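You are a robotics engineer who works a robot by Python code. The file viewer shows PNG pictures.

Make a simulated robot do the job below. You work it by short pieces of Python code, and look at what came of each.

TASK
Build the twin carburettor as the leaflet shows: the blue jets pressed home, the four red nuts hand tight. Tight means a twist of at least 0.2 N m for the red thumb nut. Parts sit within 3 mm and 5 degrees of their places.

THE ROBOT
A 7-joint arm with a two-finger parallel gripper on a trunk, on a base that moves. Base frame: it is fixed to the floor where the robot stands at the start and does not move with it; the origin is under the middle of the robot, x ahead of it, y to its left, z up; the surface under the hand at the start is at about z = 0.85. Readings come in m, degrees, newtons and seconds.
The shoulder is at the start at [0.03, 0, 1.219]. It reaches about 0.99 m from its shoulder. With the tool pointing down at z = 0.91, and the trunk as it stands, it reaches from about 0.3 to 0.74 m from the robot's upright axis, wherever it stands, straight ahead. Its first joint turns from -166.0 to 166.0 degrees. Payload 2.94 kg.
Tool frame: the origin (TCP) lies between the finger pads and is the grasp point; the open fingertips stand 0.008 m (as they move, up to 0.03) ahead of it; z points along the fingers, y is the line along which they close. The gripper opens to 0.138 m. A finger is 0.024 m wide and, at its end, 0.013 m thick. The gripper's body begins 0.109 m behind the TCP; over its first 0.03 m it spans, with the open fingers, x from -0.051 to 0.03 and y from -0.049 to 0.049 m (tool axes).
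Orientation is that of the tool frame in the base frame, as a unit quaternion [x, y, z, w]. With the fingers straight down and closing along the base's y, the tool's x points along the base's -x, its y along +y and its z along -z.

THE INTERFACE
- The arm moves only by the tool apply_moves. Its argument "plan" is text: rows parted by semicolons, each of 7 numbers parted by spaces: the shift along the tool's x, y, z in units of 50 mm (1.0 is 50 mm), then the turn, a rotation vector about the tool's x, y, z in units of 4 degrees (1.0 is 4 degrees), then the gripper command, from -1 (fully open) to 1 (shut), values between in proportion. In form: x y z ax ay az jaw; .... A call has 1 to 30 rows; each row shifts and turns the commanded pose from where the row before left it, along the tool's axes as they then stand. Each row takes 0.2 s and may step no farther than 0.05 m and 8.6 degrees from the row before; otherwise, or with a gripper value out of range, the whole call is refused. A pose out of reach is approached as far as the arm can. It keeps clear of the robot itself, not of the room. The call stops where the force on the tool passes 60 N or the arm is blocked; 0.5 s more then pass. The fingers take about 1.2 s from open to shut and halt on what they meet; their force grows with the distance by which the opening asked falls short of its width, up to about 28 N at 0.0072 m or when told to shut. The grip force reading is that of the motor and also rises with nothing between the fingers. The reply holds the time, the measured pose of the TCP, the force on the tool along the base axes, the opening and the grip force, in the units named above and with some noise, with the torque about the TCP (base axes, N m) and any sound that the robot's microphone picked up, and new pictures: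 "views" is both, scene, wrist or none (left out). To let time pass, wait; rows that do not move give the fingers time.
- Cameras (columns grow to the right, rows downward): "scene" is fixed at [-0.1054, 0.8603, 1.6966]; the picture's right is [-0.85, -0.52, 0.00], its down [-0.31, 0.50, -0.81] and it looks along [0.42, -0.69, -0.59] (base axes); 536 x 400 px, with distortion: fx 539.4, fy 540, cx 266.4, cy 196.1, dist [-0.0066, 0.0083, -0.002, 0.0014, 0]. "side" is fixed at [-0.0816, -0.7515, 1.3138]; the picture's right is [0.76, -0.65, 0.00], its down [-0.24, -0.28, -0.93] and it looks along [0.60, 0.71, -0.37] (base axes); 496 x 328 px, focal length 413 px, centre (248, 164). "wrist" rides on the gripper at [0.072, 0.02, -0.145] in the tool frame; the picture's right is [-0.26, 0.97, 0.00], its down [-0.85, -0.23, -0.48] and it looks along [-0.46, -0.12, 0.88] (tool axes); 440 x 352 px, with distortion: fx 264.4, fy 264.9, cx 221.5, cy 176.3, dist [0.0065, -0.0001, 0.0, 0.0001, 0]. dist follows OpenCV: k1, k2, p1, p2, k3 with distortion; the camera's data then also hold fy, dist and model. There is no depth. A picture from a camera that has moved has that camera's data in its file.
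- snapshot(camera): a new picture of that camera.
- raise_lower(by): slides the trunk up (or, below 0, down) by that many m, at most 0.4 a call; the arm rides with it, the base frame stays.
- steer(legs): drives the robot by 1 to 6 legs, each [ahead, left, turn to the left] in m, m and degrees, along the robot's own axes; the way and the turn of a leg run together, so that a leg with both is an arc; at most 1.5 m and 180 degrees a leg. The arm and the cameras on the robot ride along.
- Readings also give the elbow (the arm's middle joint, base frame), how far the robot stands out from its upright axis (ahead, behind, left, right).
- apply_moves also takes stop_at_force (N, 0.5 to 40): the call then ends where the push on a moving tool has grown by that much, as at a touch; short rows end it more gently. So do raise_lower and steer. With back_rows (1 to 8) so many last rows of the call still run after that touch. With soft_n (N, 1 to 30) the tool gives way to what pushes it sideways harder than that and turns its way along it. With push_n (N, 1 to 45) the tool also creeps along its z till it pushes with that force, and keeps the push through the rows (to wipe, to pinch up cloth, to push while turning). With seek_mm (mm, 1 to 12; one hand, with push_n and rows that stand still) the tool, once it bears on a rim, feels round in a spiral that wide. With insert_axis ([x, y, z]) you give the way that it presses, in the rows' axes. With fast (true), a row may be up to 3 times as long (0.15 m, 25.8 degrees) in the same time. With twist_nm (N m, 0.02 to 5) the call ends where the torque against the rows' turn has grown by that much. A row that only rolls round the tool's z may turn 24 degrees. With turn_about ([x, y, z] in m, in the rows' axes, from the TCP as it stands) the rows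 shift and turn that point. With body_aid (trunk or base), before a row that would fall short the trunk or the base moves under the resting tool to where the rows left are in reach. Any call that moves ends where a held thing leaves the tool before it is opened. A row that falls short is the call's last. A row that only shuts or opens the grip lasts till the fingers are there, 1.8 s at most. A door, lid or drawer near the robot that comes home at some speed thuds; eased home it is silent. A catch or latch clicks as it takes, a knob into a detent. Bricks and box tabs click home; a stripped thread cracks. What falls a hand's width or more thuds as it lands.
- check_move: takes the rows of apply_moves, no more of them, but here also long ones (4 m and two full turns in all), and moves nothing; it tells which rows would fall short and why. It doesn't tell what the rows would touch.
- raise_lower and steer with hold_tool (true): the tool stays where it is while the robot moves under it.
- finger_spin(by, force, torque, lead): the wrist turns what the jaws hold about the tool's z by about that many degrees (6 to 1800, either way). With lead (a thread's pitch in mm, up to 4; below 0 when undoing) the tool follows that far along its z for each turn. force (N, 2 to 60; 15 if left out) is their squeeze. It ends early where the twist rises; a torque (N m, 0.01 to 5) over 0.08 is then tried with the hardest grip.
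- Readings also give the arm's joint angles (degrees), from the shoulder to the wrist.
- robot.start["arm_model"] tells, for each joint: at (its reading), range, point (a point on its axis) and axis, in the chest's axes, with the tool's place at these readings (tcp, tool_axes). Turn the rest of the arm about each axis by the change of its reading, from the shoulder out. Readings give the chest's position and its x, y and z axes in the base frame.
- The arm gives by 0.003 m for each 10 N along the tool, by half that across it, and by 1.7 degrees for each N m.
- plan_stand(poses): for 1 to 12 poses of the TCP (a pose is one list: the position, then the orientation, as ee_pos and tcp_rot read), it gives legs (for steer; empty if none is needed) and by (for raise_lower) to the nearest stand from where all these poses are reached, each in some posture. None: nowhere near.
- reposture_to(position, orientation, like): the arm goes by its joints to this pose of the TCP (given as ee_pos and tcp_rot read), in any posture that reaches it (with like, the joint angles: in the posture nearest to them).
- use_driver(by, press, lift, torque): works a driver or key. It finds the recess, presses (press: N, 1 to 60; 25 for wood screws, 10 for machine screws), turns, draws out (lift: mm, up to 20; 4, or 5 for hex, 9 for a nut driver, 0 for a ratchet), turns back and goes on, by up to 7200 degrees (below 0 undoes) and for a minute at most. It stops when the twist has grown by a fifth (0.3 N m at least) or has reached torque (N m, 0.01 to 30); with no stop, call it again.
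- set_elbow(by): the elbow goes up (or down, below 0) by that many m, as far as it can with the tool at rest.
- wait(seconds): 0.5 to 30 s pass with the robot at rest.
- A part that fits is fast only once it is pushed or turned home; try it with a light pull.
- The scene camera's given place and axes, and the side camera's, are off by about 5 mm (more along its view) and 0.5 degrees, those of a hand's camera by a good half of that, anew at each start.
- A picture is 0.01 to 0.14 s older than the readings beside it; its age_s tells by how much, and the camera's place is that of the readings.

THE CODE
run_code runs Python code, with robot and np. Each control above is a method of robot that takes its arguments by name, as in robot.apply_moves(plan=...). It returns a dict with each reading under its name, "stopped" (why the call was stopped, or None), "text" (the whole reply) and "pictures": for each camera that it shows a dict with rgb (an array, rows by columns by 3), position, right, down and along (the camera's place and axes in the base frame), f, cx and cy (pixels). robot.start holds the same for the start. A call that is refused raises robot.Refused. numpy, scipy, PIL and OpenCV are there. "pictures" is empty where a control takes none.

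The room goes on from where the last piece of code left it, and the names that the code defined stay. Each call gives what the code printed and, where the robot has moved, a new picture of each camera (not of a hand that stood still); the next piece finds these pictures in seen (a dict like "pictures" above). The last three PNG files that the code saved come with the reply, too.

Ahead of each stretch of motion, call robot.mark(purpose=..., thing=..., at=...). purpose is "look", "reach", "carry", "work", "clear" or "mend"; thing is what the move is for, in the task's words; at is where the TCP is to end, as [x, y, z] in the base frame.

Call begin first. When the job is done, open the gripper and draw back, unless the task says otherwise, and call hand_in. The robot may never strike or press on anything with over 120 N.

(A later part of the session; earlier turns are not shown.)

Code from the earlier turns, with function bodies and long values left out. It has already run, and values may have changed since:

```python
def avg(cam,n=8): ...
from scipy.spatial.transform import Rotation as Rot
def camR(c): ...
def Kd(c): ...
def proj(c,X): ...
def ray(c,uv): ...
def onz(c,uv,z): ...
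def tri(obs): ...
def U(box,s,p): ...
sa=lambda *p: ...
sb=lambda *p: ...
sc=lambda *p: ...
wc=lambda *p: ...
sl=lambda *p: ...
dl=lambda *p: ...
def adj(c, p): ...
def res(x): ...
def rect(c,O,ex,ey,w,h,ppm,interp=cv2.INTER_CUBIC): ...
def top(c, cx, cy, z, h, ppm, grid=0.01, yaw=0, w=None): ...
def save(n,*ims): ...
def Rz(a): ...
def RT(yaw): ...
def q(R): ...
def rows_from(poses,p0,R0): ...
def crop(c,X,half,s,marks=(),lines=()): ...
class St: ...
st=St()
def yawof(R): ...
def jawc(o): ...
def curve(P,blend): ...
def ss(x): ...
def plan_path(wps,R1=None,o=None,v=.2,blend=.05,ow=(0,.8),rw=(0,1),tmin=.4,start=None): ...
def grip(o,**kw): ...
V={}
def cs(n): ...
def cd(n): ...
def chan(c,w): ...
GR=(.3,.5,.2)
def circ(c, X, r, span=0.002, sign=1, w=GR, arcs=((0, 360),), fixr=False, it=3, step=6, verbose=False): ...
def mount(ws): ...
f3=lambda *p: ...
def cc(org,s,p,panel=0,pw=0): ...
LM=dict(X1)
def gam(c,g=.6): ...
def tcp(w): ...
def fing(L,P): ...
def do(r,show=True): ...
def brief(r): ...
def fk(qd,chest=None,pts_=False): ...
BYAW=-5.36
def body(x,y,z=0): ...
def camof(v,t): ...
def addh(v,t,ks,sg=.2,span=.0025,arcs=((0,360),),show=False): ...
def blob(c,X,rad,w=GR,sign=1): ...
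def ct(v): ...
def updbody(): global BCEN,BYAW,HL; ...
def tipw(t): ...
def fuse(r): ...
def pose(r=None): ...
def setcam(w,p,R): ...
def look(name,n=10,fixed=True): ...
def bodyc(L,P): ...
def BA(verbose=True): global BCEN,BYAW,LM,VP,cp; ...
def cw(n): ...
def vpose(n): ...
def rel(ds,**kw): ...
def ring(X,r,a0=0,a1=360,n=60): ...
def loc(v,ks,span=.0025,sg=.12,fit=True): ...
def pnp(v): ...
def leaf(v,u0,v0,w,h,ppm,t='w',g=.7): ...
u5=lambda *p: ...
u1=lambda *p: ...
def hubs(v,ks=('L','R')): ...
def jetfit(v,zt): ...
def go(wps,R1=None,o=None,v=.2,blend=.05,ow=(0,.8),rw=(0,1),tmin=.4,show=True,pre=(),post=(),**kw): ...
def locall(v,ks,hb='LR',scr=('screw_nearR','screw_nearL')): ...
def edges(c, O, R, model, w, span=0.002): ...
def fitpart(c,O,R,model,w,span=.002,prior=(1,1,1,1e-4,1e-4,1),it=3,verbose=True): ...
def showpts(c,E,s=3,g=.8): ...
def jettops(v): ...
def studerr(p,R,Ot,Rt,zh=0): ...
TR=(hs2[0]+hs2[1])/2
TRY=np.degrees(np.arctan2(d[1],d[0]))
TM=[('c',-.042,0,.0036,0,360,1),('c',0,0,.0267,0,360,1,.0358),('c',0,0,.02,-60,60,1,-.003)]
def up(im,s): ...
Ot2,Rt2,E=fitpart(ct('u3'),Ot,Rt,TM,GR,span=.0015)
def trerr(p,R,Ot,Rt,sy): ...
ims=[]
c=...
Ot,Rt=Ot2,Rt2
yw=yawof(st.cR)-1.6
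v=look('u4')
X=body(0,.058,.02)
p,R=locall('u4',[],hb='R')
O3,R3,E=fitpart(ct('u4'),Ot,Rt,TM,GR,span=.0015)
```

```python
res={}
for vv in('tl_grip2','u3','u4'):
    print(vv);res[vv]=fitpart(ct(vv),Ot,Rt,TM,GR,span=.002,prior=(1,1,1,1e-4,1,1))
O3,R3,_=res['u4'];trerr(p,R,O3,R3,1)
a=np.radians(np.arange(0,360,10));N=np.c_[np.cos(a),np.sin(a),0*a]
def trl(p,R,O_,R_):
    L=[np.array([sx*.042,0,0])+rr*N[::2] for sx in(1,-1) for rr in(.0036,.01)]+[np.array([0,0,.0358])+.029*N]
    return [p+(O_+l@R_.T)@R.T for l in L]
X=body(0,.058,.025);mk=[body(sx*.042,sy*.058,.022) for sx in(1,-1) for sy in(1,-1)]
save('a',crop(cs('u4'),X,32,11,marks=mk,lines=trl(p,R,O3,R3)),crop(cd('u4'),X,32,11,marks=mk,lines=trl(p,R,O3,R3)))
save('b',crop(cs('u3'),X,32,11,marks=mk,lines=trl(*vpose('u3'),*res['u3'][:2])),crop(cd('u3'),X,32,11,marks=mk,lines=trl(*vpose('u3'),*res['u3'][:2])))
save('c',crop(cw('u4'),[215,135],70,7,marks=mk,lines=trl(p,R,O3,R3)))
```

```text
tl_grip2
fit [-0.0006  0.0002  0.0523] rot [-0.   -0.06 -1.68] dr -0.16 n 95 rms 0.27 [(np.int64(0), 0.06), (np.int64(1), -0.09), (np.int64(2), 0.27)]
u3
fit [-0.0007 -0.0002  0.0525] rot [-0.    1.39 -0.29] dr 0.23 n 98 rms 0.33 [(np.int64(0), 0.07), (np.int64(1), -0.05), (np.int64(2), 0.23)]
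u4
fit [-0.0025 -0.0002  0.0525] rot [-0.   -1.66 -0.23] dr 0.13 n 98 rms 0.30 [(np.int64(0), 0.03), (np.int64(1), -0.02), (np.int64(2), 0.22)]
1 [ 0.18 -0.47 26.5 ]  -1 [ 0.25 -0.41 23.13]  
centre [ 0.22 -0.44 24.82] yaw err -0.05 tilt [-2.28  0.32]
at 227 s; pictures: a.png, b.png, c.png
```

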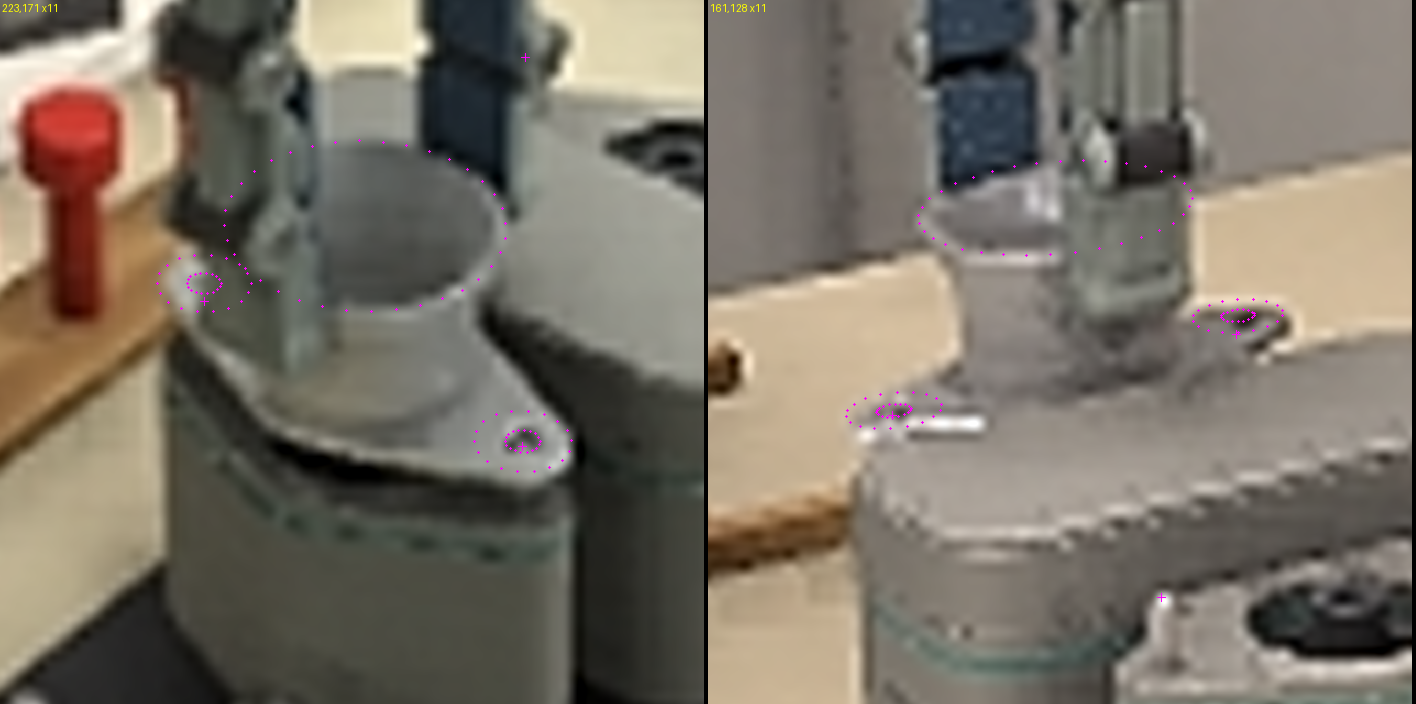

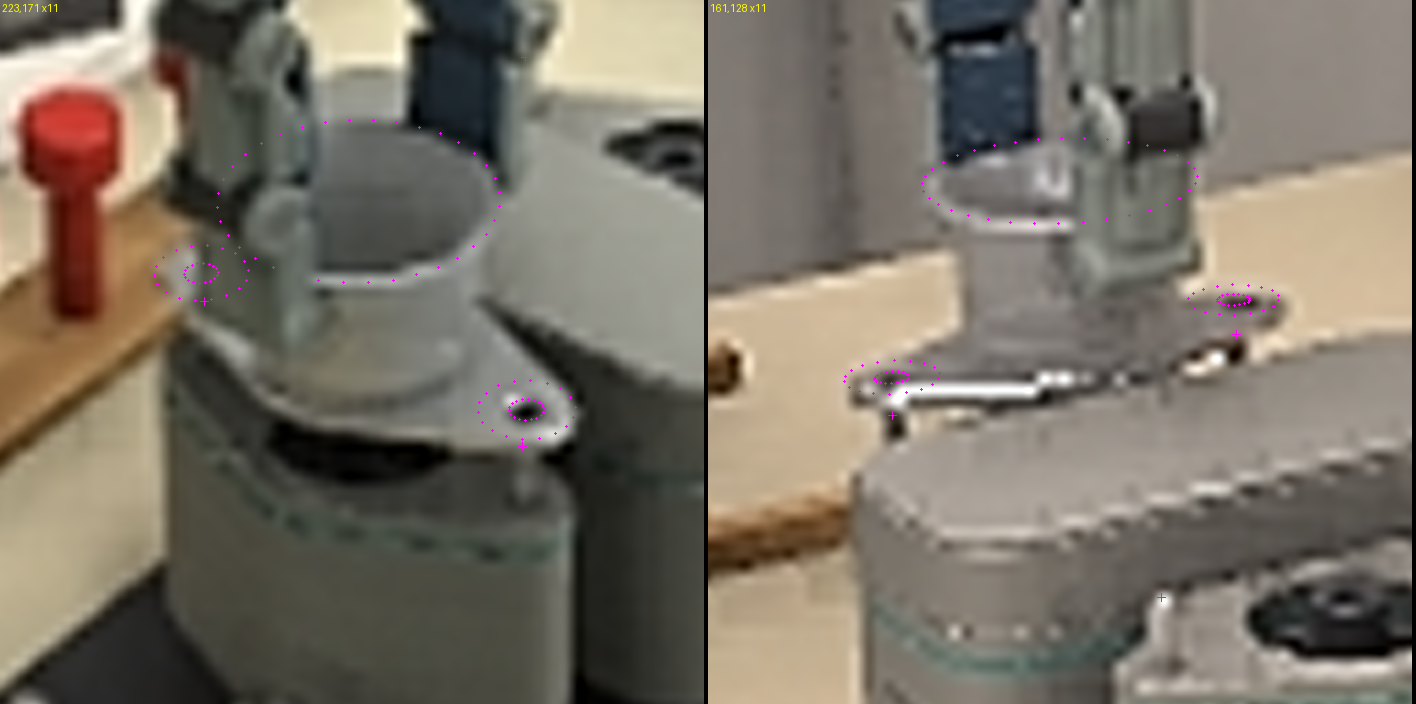

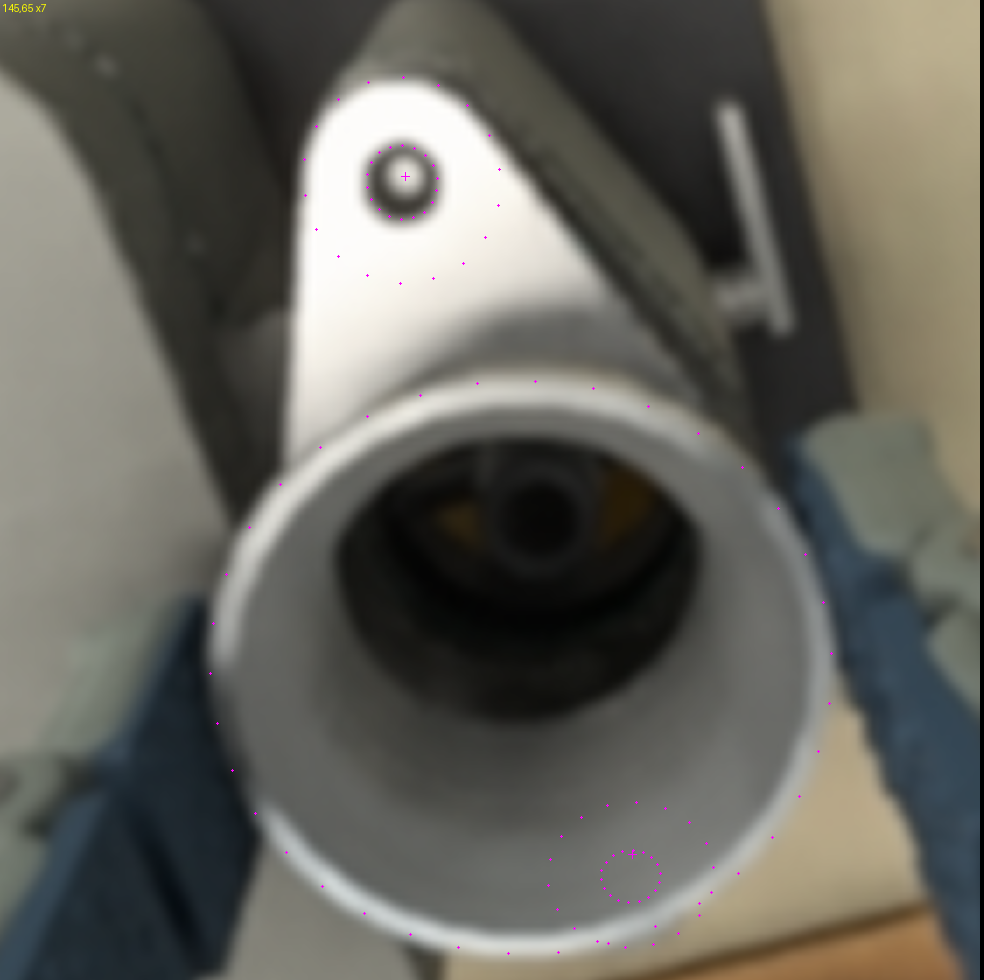

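```python
r=do(robot.wait(seconds=1.0));print(r['text'])
for l in st.log[-14:]: print(l.get('time'),l.get('force'),l.get('torque'),[k for k in l if 'mean' in k])
```

```text
t228.2 p [0.4179 0.0307 1.0105] (ee[-0.5 -0.1  0.7]) yaw -7.35 lean [0.03 0.02] F [-1.1, 1.0, -1.5] T [0.06, 0.08, -0.05] open 0.0584 ff 24.5 | stopped: None
   > mean force: [-1.4, 1.36, -1.5]
time_s: 228.2
ee_pos: [0.4174, 0.0306, 1.0112]
tcp_rot: [0.064, 0.998, 0.0, 0.0]
force: [-1.1, 1.0, -1.5]
mean force: [-1.4, 1.36, -1.5]
torque: [0.06, 0.08, -0.05]
opening: 0.0584
finger_force: 24.5
joint angles: [-35.8, 21.1, -57.0, 136.6, 31.1, 35.7, -38.3]
elbow: [0.2477, 0.1839, 1.55]
trunk travel left (down, up): [-0.441, 0.013]
robot x, y, heading: [0.0836, 0.1182, 0.1]
stands out: [0.392, 0.283, 0.283, 0.283]
chest position: [0.0801, 0.1187, 1.2215]
chest axes: [[1.0, -0.0017, 0.0001], [0.0017, 1.0, -0.0001], [-0.0001, 0.0001, 1.0]]
None [0.0, -0.4, -0.4] [-0.03, 0.02, -0.02] []
None [-0.1, -0.5, 0.2] [-0.01, 0.0, -0.01] []
None [0.3, -0.4, -0.1] [-0.01, 0.0, 0.0] []
None [0.1, -0.1, -0.2] [0.01, -0.01, -0.01] []
None [-0.2, -1.3, 0.5] [0.09, -0.03, -0.02] ['mean force']
None [0.3, -0.2, -2.8] [0.01, 0.0, 0.01] []
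None [0.6, -1.1, -2.9] [0.01, -0.03, 0.03] []
None [-0.6, 0.5, -0.2] [-0.01, 0.01, 0.03] ['mean force']
None [-0.1, -0.7, 0.0] [-0.02, 0.0, -0.01] []
None [0.4, 0.2, 0.8] [-0.02, 0.0, 0.01] []
None [0.3, -0.3, 0.7] [-0.01, -0.03, 0.04] ['mean force']
None [0.4, -0.9, -1.1] [0.03, 0.01, 0.01] []
None [-0.7, 1.5, -1.6] [0.07, 0.0, -0.06] []
None [-1.1, 1.0, -1.5] [0.06, 0.08, -0.05] ['mean force']
at 228 s; pictures: scene, wrist, side
```

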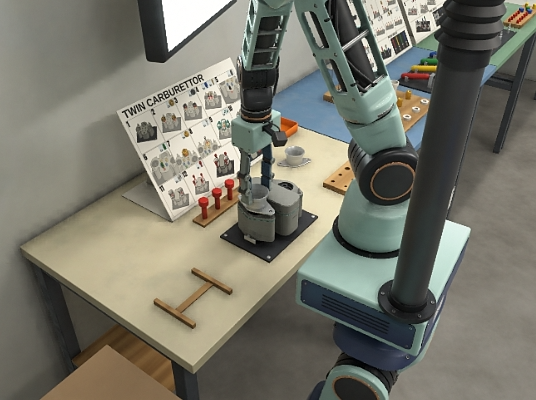

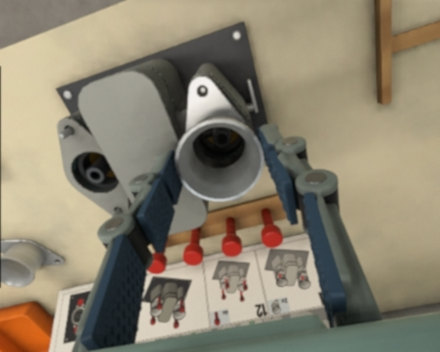

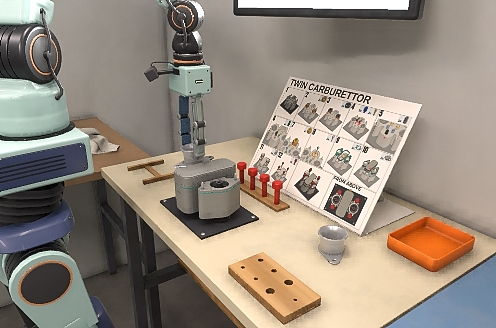

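```python
r=rel([[0,0.0005,-.005]],v=.012,tmin=.8,stop_at_force=5,post=[.051,.051])
v=look('u5')
p,R=locall('u5',[],hb='R')
O3,R3,E=fitpart(ct('u5'),Ot,Rt,TM,GR,span=.0025,prior=(1,1,1,1e-4,1,1));trerr(p,R,O3,R3,1)
save('a',crop(cs('u5'),X,32,11,marks=mk,lines=trl(p,R,O3,R3)),crop(cd('u5'),X,32,11,marks=mk,lines=trl(p,R,O3,R3)))
save('c',crop(cw('u5'),[215,135],70,7,marks=mk,lines=trl(p,R,O3,R3)))
```

```text
t229.4 p [0.4171 0.0311 1.0102] (ee[ 0.2 -0.4  0.5]) yaw -7.27 lean [ 0.03 -0.03] F [-0.9, 1.0, -0.2] T [0.0, 0.02, -0.01] open 0.0584 ff 24.8 | stopped: stopped in row 3: the force on the tool changed by as much as was asked; the commanded pose now lies on the row's line, as far along as the tool got
   > stopped in row 3: the force on the tool changed by as much as was asked; the commanded pose now lies on the row's line, as far along as the tool got
   meas-cmd [-2.4  0.3  0. ] [-0.03 -0.03  0.1 ]
screw_nearR [-0.5 -0.9] | screw_nearL [-0.3 -0.8] | hubR d 7.77 [-0.8  0.1] 60  | 

pnp cost 0.6 tcp [0.4177 0.0312 1.0104] vis-read [0.61 0.05 0.22] vis-cmd [-1.8   0.35  0.25] lean [ 0.1  -0.03]
fit [-0.0026 -0.0002  0.0522] rot [-0.   -2.07 -0.24] dr 0.10 n 100 rms 0.35 [(np.int64(0), 0.05), (np.int64(1), -0.07), (np.int64(2), 0.38)]
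1 [ 0.08 -0.24 26.89]  -1 [ 0.17 -0.33 22.74]  
centre [ 0.13 -0.28 24.81] yaw err 0.05 tilt [-2.8   0.44]
at 229 s; pictures: scene, wrist, side, a.png, c.png
```

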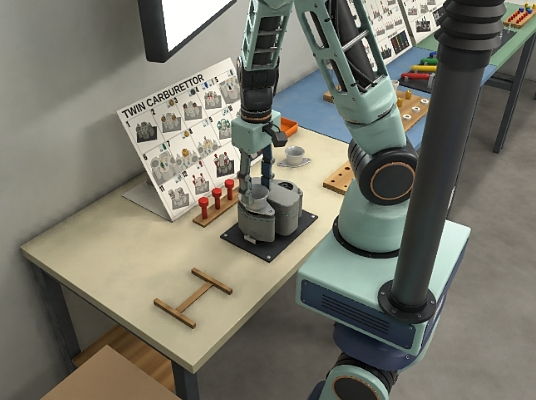

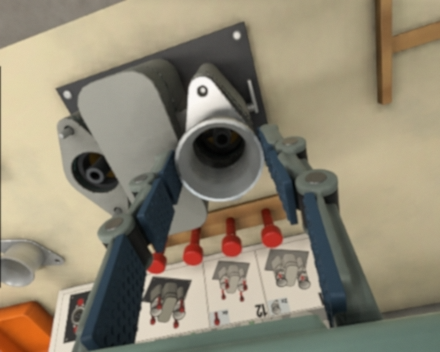

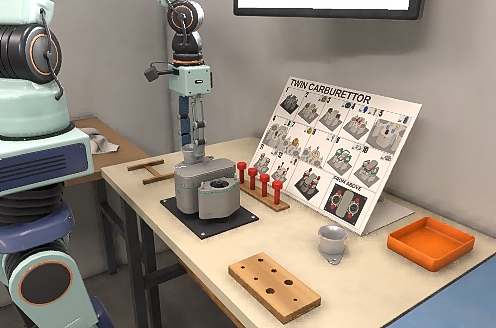

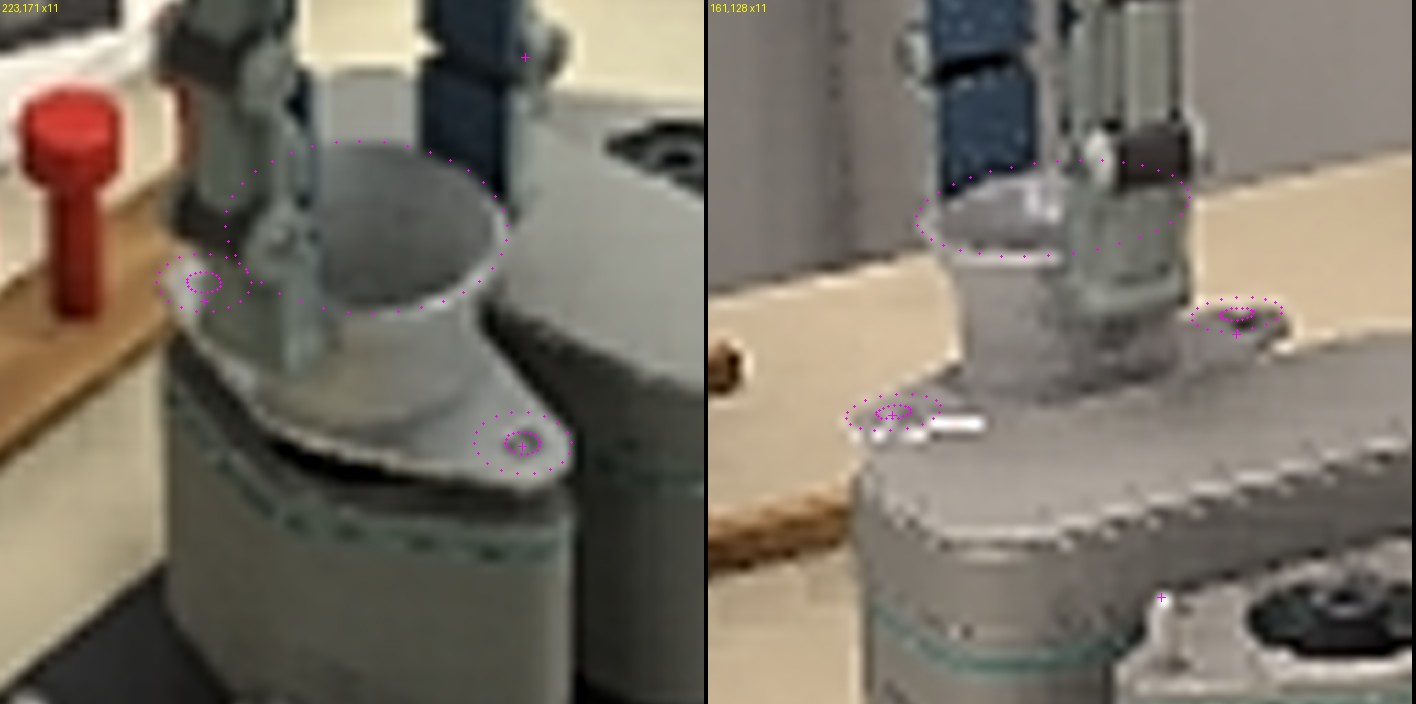

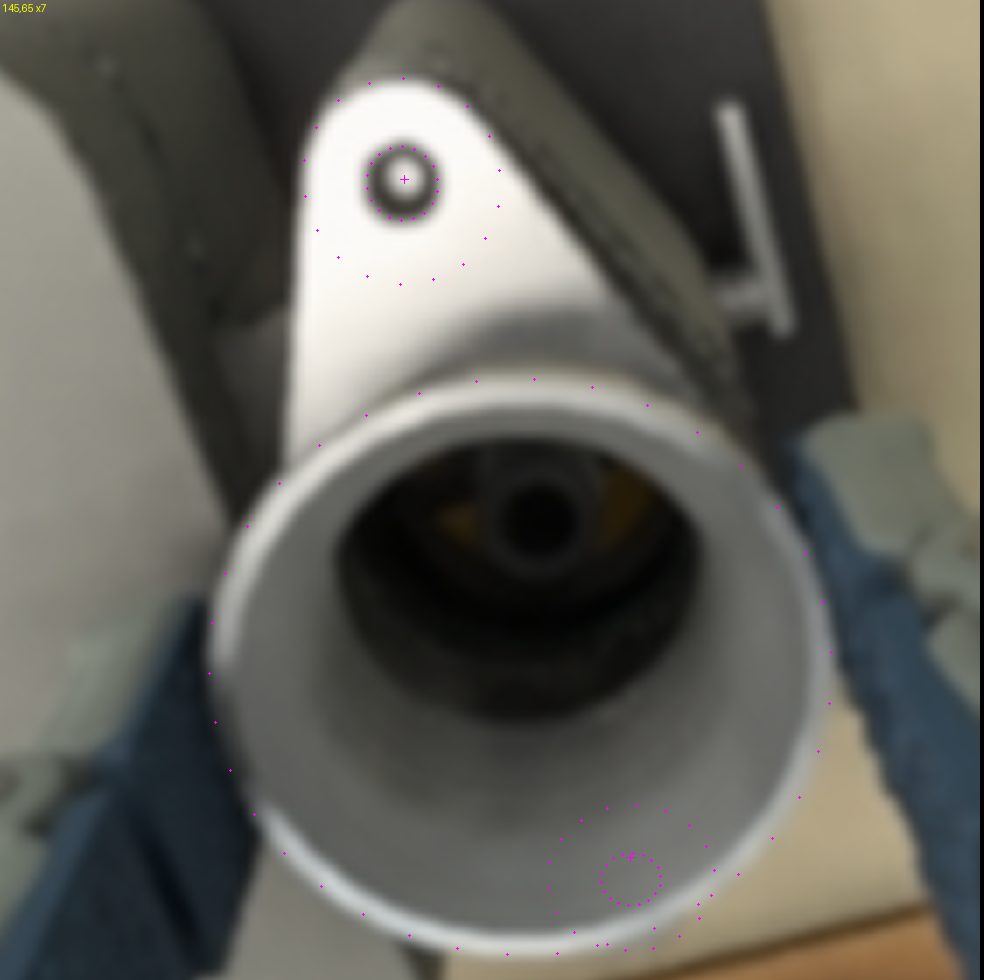

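```python
TM2=[('c',-.042,0,.0036,0,360,1),('c',0,0,.0267,0,360,1,.0358),('c',0,0,.02,-60,60,1,-.003)]
def lobe(vv,O_,R_):
    c=ct(vv);out=[]
    for sy in(1,-1):
        # tangent of r=10 at x=-42 and r=25 at 0
        s_=(.025-.010)/.042;n=np.array([-s_,sy*np.sqrt(1-s_**2)])
        A=np.array([-.042,0])+.010*n;B=.025*n;B=A+(B-A)*.62
        E=edges(c,O_,R_,[('l',*A,*B,*n,-1)],GR,.002)
        vq=ray(c,np.array([e[1] for e in E]));o=R_.T@(c['position']-O_);d=vq@R_;P=o+d*((0-o[2])/d[:,2])[:,None]
        k=np.polyfit(P[:,0],P[:,1],1);out.append((np.degrees(np.arctan(k[0])),np.polyval(k,-.042)*1000,np.polyval(k,-.025)*1000,len(P),np.std(P[:,1]-np.polyval(k,P[:,0]))*1000))
    out=np.array(out);print(vv,np.round(out,2).tolist(),'mean angle %.2f'%out[:,0].mean(),'mid',np.round(out[:,1:3].mean(0),2))
res['u5']=(O3,R3,None)
for vv in('u3','u4','u5'): lobe(vv,*res[vv][:2])
b=body(0,.058,0)
save('a',top(cw('u5'),b[0],b[1],b[2]+.0235,.06,8000,yaw=BYAW,w=.04),top(cw('u3'),b[0],b[1],b[2]+.031,.06,8000,yaw=BYAW,w=.04))
ims=[]
for vv in('u3','u4','u5'):
    for sx in(-1,1): ims.append(crop(cd(vv),body(sx*.042,.058,.024),10,12))
save('b',np.vstack([np.hstack(ims[0::2]),np.hstack(ims[1::2])]))
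print([ (k,np.round(vpose(k)[0],3)) for k in V if k[0] in 'kc'])
```

```text
u3 [[23.3, 10.57, 17.89, 12.0, 0.12], [-24.28, -11.1, -18.77, 12.0, 0.04]] mean angle -0.49 mid [-0.26 -0.44]
u4 [[22.76, 10.63, 17.77, 12.0, 0.08], [-24.05, -11.12, -18.71, 12.0, 0.07]] mean angle -0.65 mid [-0.25 -0.47]
u5 [[22.67, 10.71, 17.81, 12.0, 0.07], [-23.95, -11.15, -18.7, 12.0, 0.07]] mean angle -0.64 mid [-0.22 -0.44]
[('k1', array([0.484, 0.258, 0.911])), ('k2', array([0.482, 0.258, 0.886])), ('k3', array([0.482, 0.257, 0.91 ])), ('k4', array([ 0.465, -0.032,  0.986])), ('k5', array([ 0.465, -0.032,  0.964])), ('k6', array([ 0.465, -0.032,  0.964])), ('k7', array([0.469, 0.105, 1.001])), ('c0', array([0.549, 0.224, 0.999])), ('c1', array([0.765, 0.229, 0.928])), ('c2', array([0.763, 0.229, 0.891])), ('c3', array([ 0.416, -0.026,  1.003])), ('c4', array([ 0.416, -0.027,  0.977]))]
at 229 s; pictures: a.png, b.png
```

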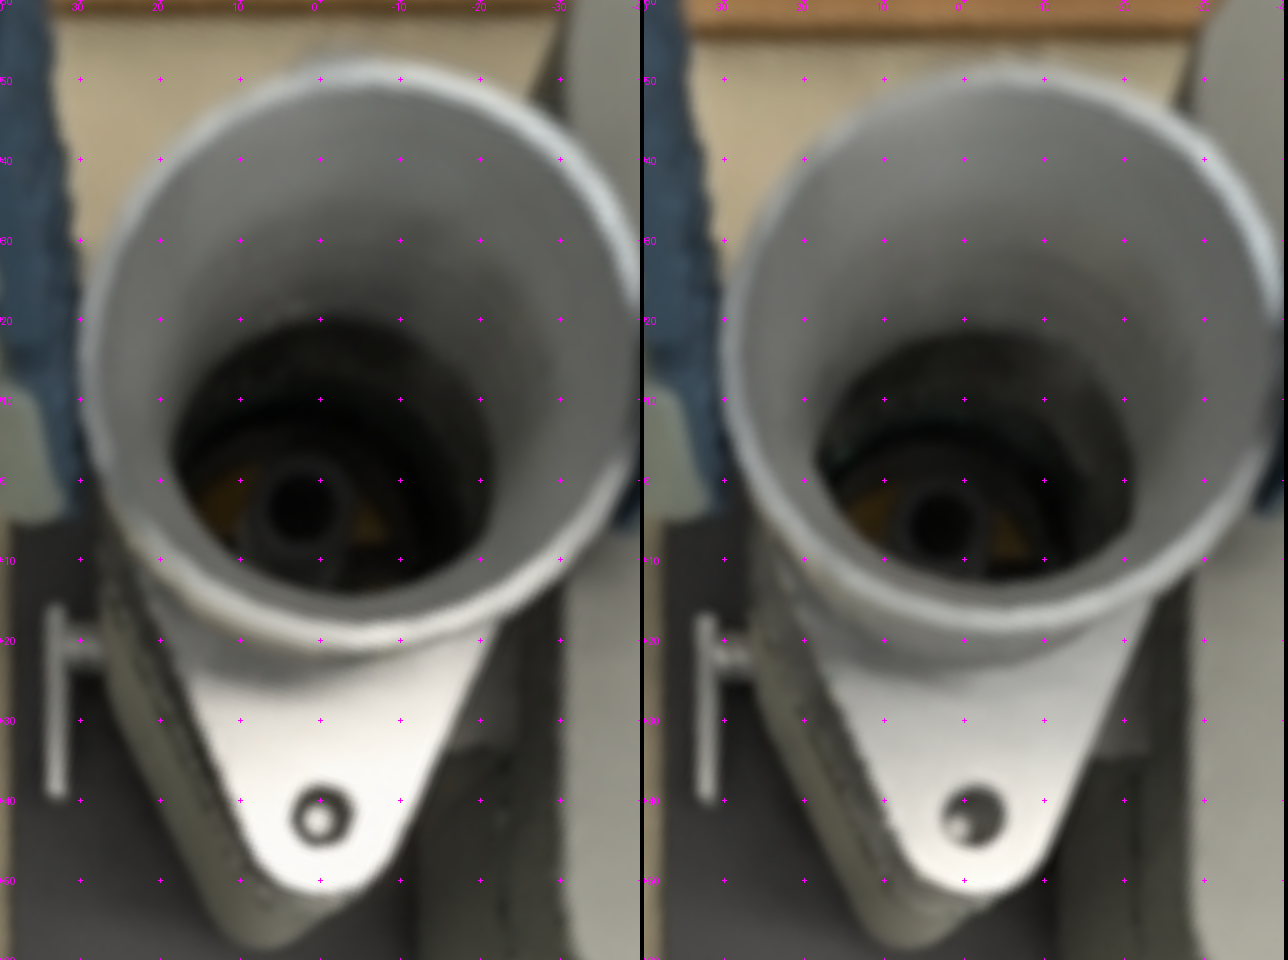

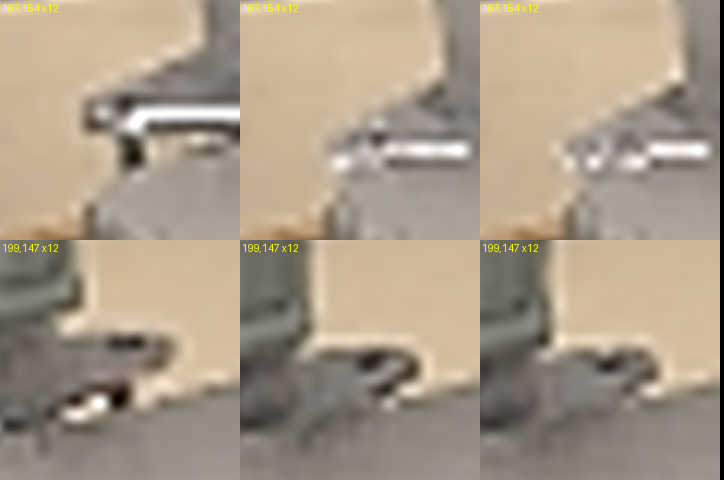

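```python
c=cw('u5');b=body(0,.058,0);Rb=Rz(BYAW)
def rel_b(X): return np.round(Rb.T@(X-b)*1000,2)
ang0=BYAW
for nm,z,r0,sg,arcs,fx in(('bore',.0205,.02,1,((-100,70),),False),('bore',.0205,.02,1,((-100,70),),True),('rim in',.0605,.0267,1,((0,360),),False),('rim out',.0605,.029,-1,((-40,40),(110,250)),False)):
    Xc,rr,E=circ(c,body(-.001,.057,z),r0,.002,sg,GR,arcs=arcs,fixr=fx);print(nm,rel_b(Xc),'r %.2f'%(rr*1000),len(E))
Xc,rr,E=circ(c,body(-.042,.058,.023),.0036,.0015,1);print('hole',rel_b(Xc),rr)
Xc,rr,E=circ(c,body(-.042,.058,.023),.01,.0015,-1,arcs=((115,235),));print('lobe',rel_b(Xc),rr)
print('cam',rel_b(c['position']))
save('a',top(c,b[0],b[1],b[2]+.0205,.03,14000,yaw=BYAW,w=.03,grid=.005),top(c,b[0],b[1],b[2]+.0605,.035,12000,yaw=BYAW,w=.035,grid=.005))
c3=cw('c3');c4=cw('k4')
save('b',*[crop(cw(vv),body(.042,.058,.022),14,14,marks=[body(.042,.058,.022)]) for vv in('k7','c0','k4')])
```

```text
bore [ 1.08 -1.79 20.5 ] r 20.84 29
bore [ 2.04 -2.13 20.5 ] r 20.00 29
rim in [-1.36 -0.02 60.5 ] r 27.09 53
rim out [-1.52  0.44 60.5 ] r 29.74 37
hole [-41.95  -0.27  23.  ] 0.003764086932675776
lobe [-41.27  -0.46  23.  ] 0.010348744705957499
cam [-73.25  23.73 216.47]
at 229 s; pictures: a.png, b.png
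```

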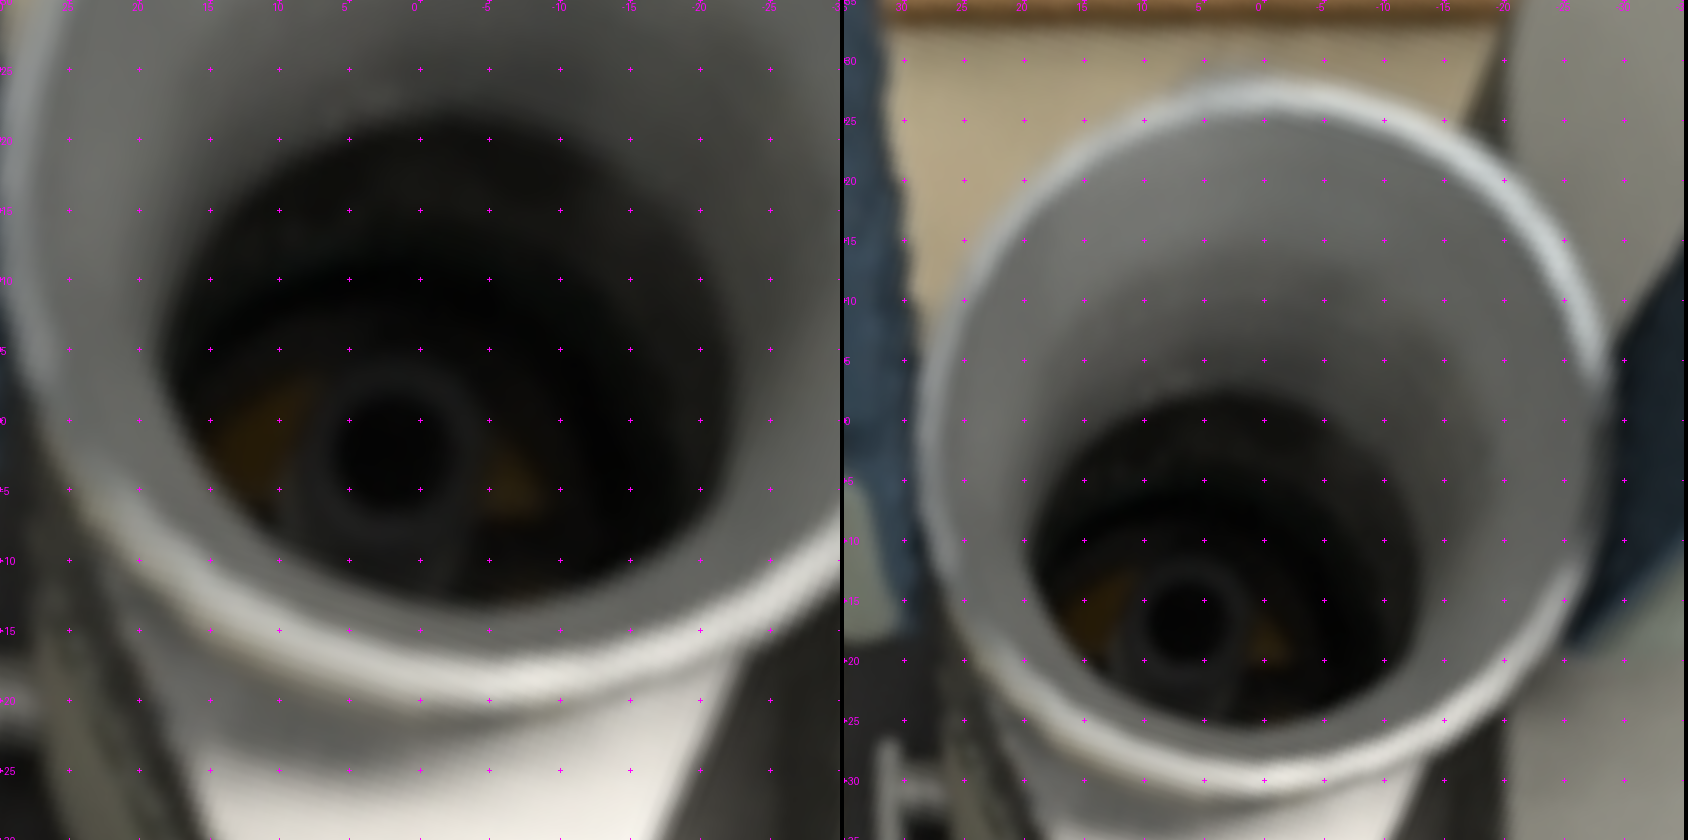

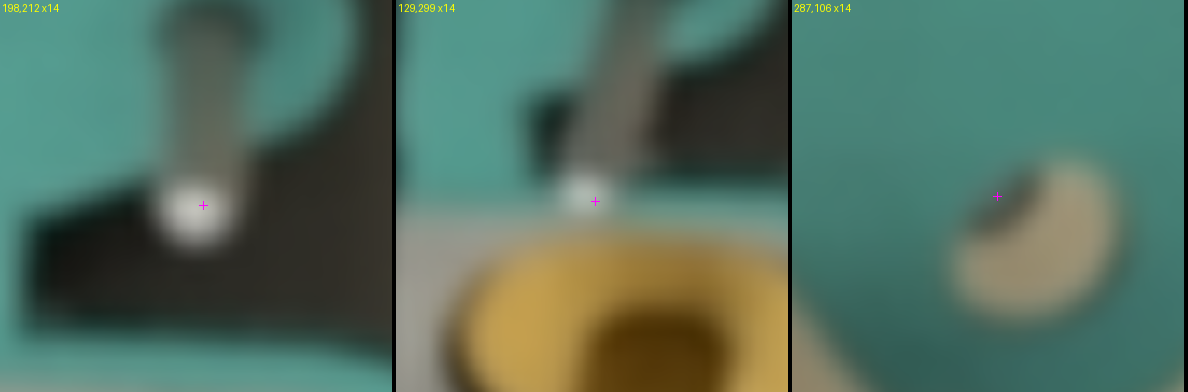

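```python
s_=(.027-.0105)/.042
def lobel(sy):
    n=np.array([-s_,sy*np.sqrt(1-s_**2)]);A=np.array([-.042,0])+.0105*n;B=.027*n;B=A+(B-A)*.6
    return ('l',*A,*B,*n,-1)
TM3=[('c',-.042,0,.0037,0,360,1),('c',0,0,.0269,0,360,1,.0358),('c',0,0,.0207,-100,66,1,-.003),lobel(1),lobel(-1)]
for vv in('u1','u2','tl_grip2','u3','u4','u5'):
    if vv=='u1': continue
    O_,R_=res.get(vv,res['tl_grip2'])[:2]
    m=TM3 if vv[0]=='u' and vv!='u2' else TM3[:3]
    O_,R_,E=fitpart(ct(vv),O_,R_,m,GR,span=.002,prior=(1,1,1,1,1,1),it=4)
    res[vv+'f']=(O_,R_)
    print(vv,'axis in tool (deg)',np.round(np.degrees(R_[:2,2]),2),'yaw',np.round(np.degrees(R_[1,0]),2))
    if vv in('u3','u4','u5'): trerr(*vpose(vv),O_,R_,1)
```

```text
fit [-0.0006 -0.0001  0.0532] rot [-0.18  0.88 -0.3 ] dr -0.17 n 103 rms 0.26 [(np.int64(0), -0.0), (np.int64(1), -0.03), (np.int64(2), 0.2)]
u2 axis in tool (deg) [-0.16  0.33] yaw 0.25
fit [-0.0006 -0.      0.0531] rot [-0.14  0.82 -0.24] dr -0.18 n 103 rms 0.25 [(np.int64(0), -0.01), (np.int64(1), -0.03), (np.int64(2), 0.19)]
tl_grip2 axis in tool (deg) [-0.1   0.28] yaw 0.31
fit [-0.0011 -0.0014  0.0536] rot [-2.05  0.1  -1.41] dr 0.12 n 131 rms 0.30 [(np.int64(0), 0.09), (np.int64(1), -0.04), (np.int64(2), 0.14), (np.int64(3), -0.34), (np.int64(4), -0.35)]
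u3 axis in tool (deg) [-0.79  2.24] yaw 0.53
1 [ 0.25 -1.5  28.89]  -1 [ 0.27 -1.35 29.94]  
centre [ 0.26 -1.43 29.41] yaw err -0.10 tilt [0.92 2.17]
fit [-0.0029 -0.0014  0.0534] rot [-2.25  0.16 -1.51] dr 0.06 n 130 rms 0.20 [(np.int64(0), 0.0), (np.int64(1), -0.0), (np.int64(2), 0.03), (np.int64(3), -0.36), (np.int64(4), -0.39)]
u4 axis in tool (deg) [2.21 2.33] yaw 0.49
1 [ 0.26 -2.82 25.47]  -1 [ 0.57 -0.56 22.29]  
centre [ 0.41 -1.69 23.88] yaw err -1.56 tilt [-1.88  2.53]
fit [-0.0029 -0.0014  0.0533] rot [-2.1   0.31 -1.37] dr 0.04 n 130 rms 0.20 [(np.int64(0), 0.01), (np.int64(1), -0.03), (np.int64(2), 0.07), (np.int64(3), -0.35), (np.int64(4), -0.35)]
u5 axis in tool (deg) [2.46 2.17] yaw 0.63
1 [ 0.2  -2.4  25.56]  -1 [ 0.48 -0.48 21.83]  
centre [ 0.34 -1.44 23.7 ] yaw err -1.32 tilt [-2.27  2.49]
at 229 s; pictures: none, as the robot has not moved
```

```python
O_,R_=res['u5f'];p,R=vpose('u5')
Rn=Rot.from_rotvec(Rz(BYAW)@[np.radians(2.2),0,0]).as_matrix()@Rz(1.35)@st.cR
dR=Rn@st.cR.T
ctr=p+R@O_;want=body(0,.058,0)
d=(want-ctr)-(dR@R@O_-R@O_);d[2]=0;d[0]=0;print(d)
robot.mark(purpose='mend',thing='left trumpet',at=[float(st.cP[0]),float(st.cP[1]+d[1]),.997])
p0,R0=st.cP.copy(),st.cR.copy();rv=Rot.from_matrix(R0.T@Rn).as_rotvec()
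poses=[(p0+d*f+[0,0,z],R0@Rot.from_rotvec(rv*f).as_matrix(),jawc(.051)) for f,z in((.35,.0003),(.75,.0003),(1,0),(1,-.001),(1,-.003),(1,-.006),(1,-.009),(1,-.012),(1,-.0145),(1,-.016))]
r=do(robot.apply_moves(plan=rows_from(poses,p0,R0),stop_at_force=6))
st.cR=Rn;st.cP=p0+d;st.cP[2]=pose()[0][2] if r['stopped'] else poses[-1][0][2]
v=look('u6')
p,R=locall('u6',[],hb='R')
O3,R3,E=fitpart(ct('u6'),O_,R_,TM3,GR,span=.0025,prior=(1,1,1,1,1,1),it=4);trerr(p,R,O3,R3,1)
save('a',crop(cs('u6'),X,32,11,marks=mk,lines=trl(p,R,O3,R3)),crop(cd('u6'),X,32,11,marks=mk,lines=trl(p,R,O3,R3)))
save('c',crop(cw('u6'),[215,135],70,7,marks=mk,lines=trl(p,R,O3,R3)))
```

```text
[ 0.     -0.0007  0.    ]
t231.9 p [0.4188 0.0296 0.9985] (ee[ 0.4  0.6 -0.2]) yaw -6.46 lean [0.36 2.  ] F [-0.2, 0.2, -0.3] T [0.01, -0.03, 0.0] open 0.0584 ff 24.1 | stopped: stopped in row 10: the force on the tool changed by as much as was asked; the commanded pose now lies on the row's line, as far along as the tool got
   > stopped in row 10: the force on the tool changed by as much as was asked; the commanded pose now lies on the row's line, as far along as the tool got
screw_nearR [-0.9 -0.6] | screw_nearL [-0.6 -0. ] | hubR d 7.82 [-0.3 -0.6] 60  | 

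pnp cost 1.1 tcp [0.419  0.03   0.9984] vis-read [ 0.25  0.41 -0.09] vis-cmd [-0.47 -0.17 -0.09] lean [0.4  2.04]
fit [-0.0016 -0.0014  0.0548] rot [0.27 3.52 0.31] dr 0.36 n 132 rms 0.17 [(np.int64(0), 0.06), (np.int64(1), -0.02), (np.int64(2), 0.0), (np.int64(3), -0.09), (np.int64(4), -0.29)]
1 [ 0.56 -0.7   9.58]  -1 [ 0.6  -0.32 10.87]  
centre [ 0.58 -0.51 10.22] yaw err -0.26 tilt [ 0.87 -0.23]
at 232 s; pictures: scene, wrist, side, a.png, c.png
```

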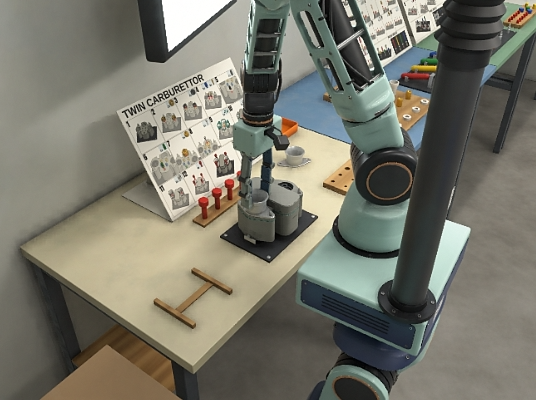

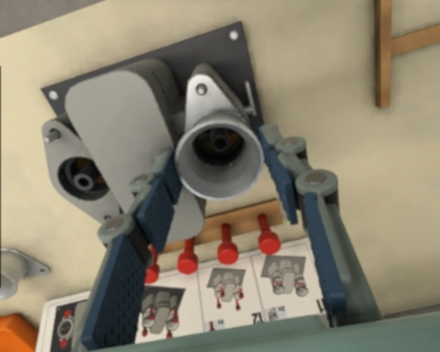

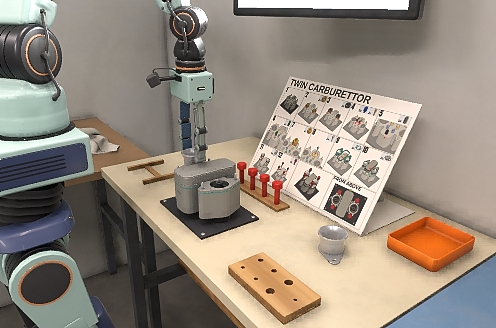

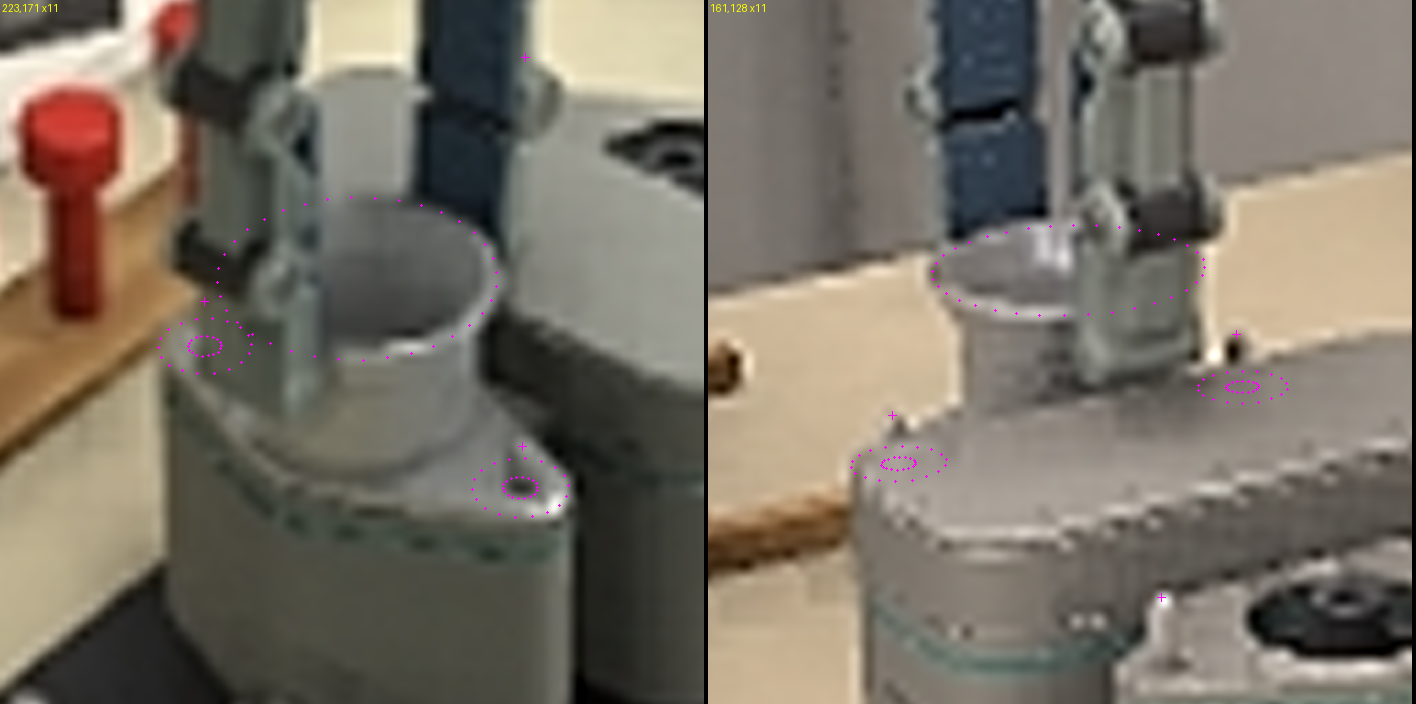

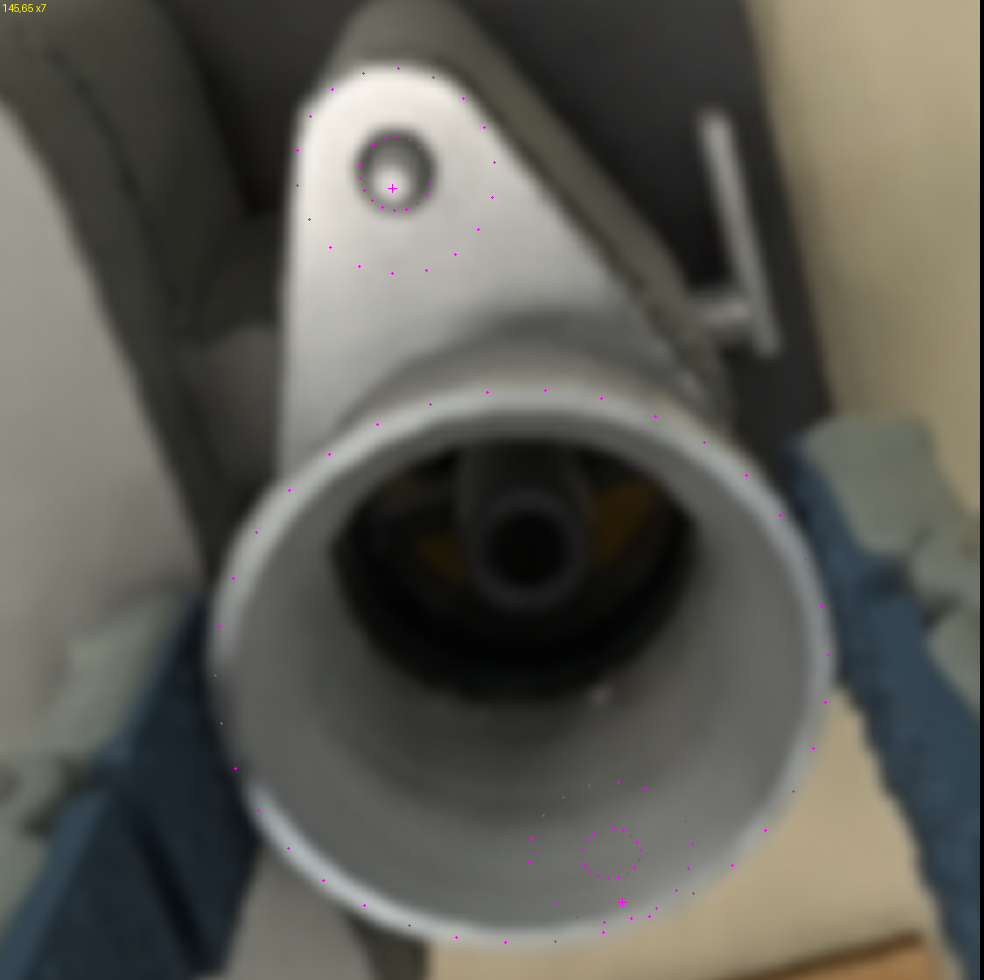

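```python
robot.mark(purpose='clear',thing='left trumpet',at=[float(st.cP[0]),float(st.cP[1]),1.03])
grip(.069)
print(TR,TRY)
robot.mark(purpose='reach',thing='right trumpet',at=[float(TR[0]),float(TR[1]),.907])
r=go([[st.cP[0],st.cP[1]-.001,1.04],[.47,-.17,1.035],[TR[0],TR[1],.975],[TR[0],TR[1],.932]],R1=TRY,o=.073,v=.22,rw=(.1,.85),ow=(.3,.6),blend=.04)
v=look('u7')
save('a',up(v['w']['rgb'],2));X=body(0,.058,.02);save('b',crop(cs('u7'),X,45,8),crop(cd('u7'),X,45,8))
```

```text
t232.5 p [0.4184 0.0298 0.9979] (ee[0.7 0.4 0.3]) yaw -6.06 lean [0.43 1.98] F [0.4, -1.0, -0.5] T [-0.02, -0.01, 0.06] open 0.0692 ff 0.0 | stopped: None
   > mean force: [0.0, -0.15, -0.38]
[ 0.5086 -0.3218  0.854 ] 45.50562538027553
t236.3 p [ 0.5078 -0.323   0.9328] (ee[-0.  -0.5  1. ]) yaw 45.27 lean [-0.12 -0.07] F [-0.3, 0.2, -1.0] T [0.0, -0.02, 0.03] open 0.0733 ff 0.1 | stopped: None
   meas-cmd [-0.8 -1.3  0.8] [-0.07  0.12 -0.24]
at 236 s; pictures: scene, wrist, side, a.png, b.png
```

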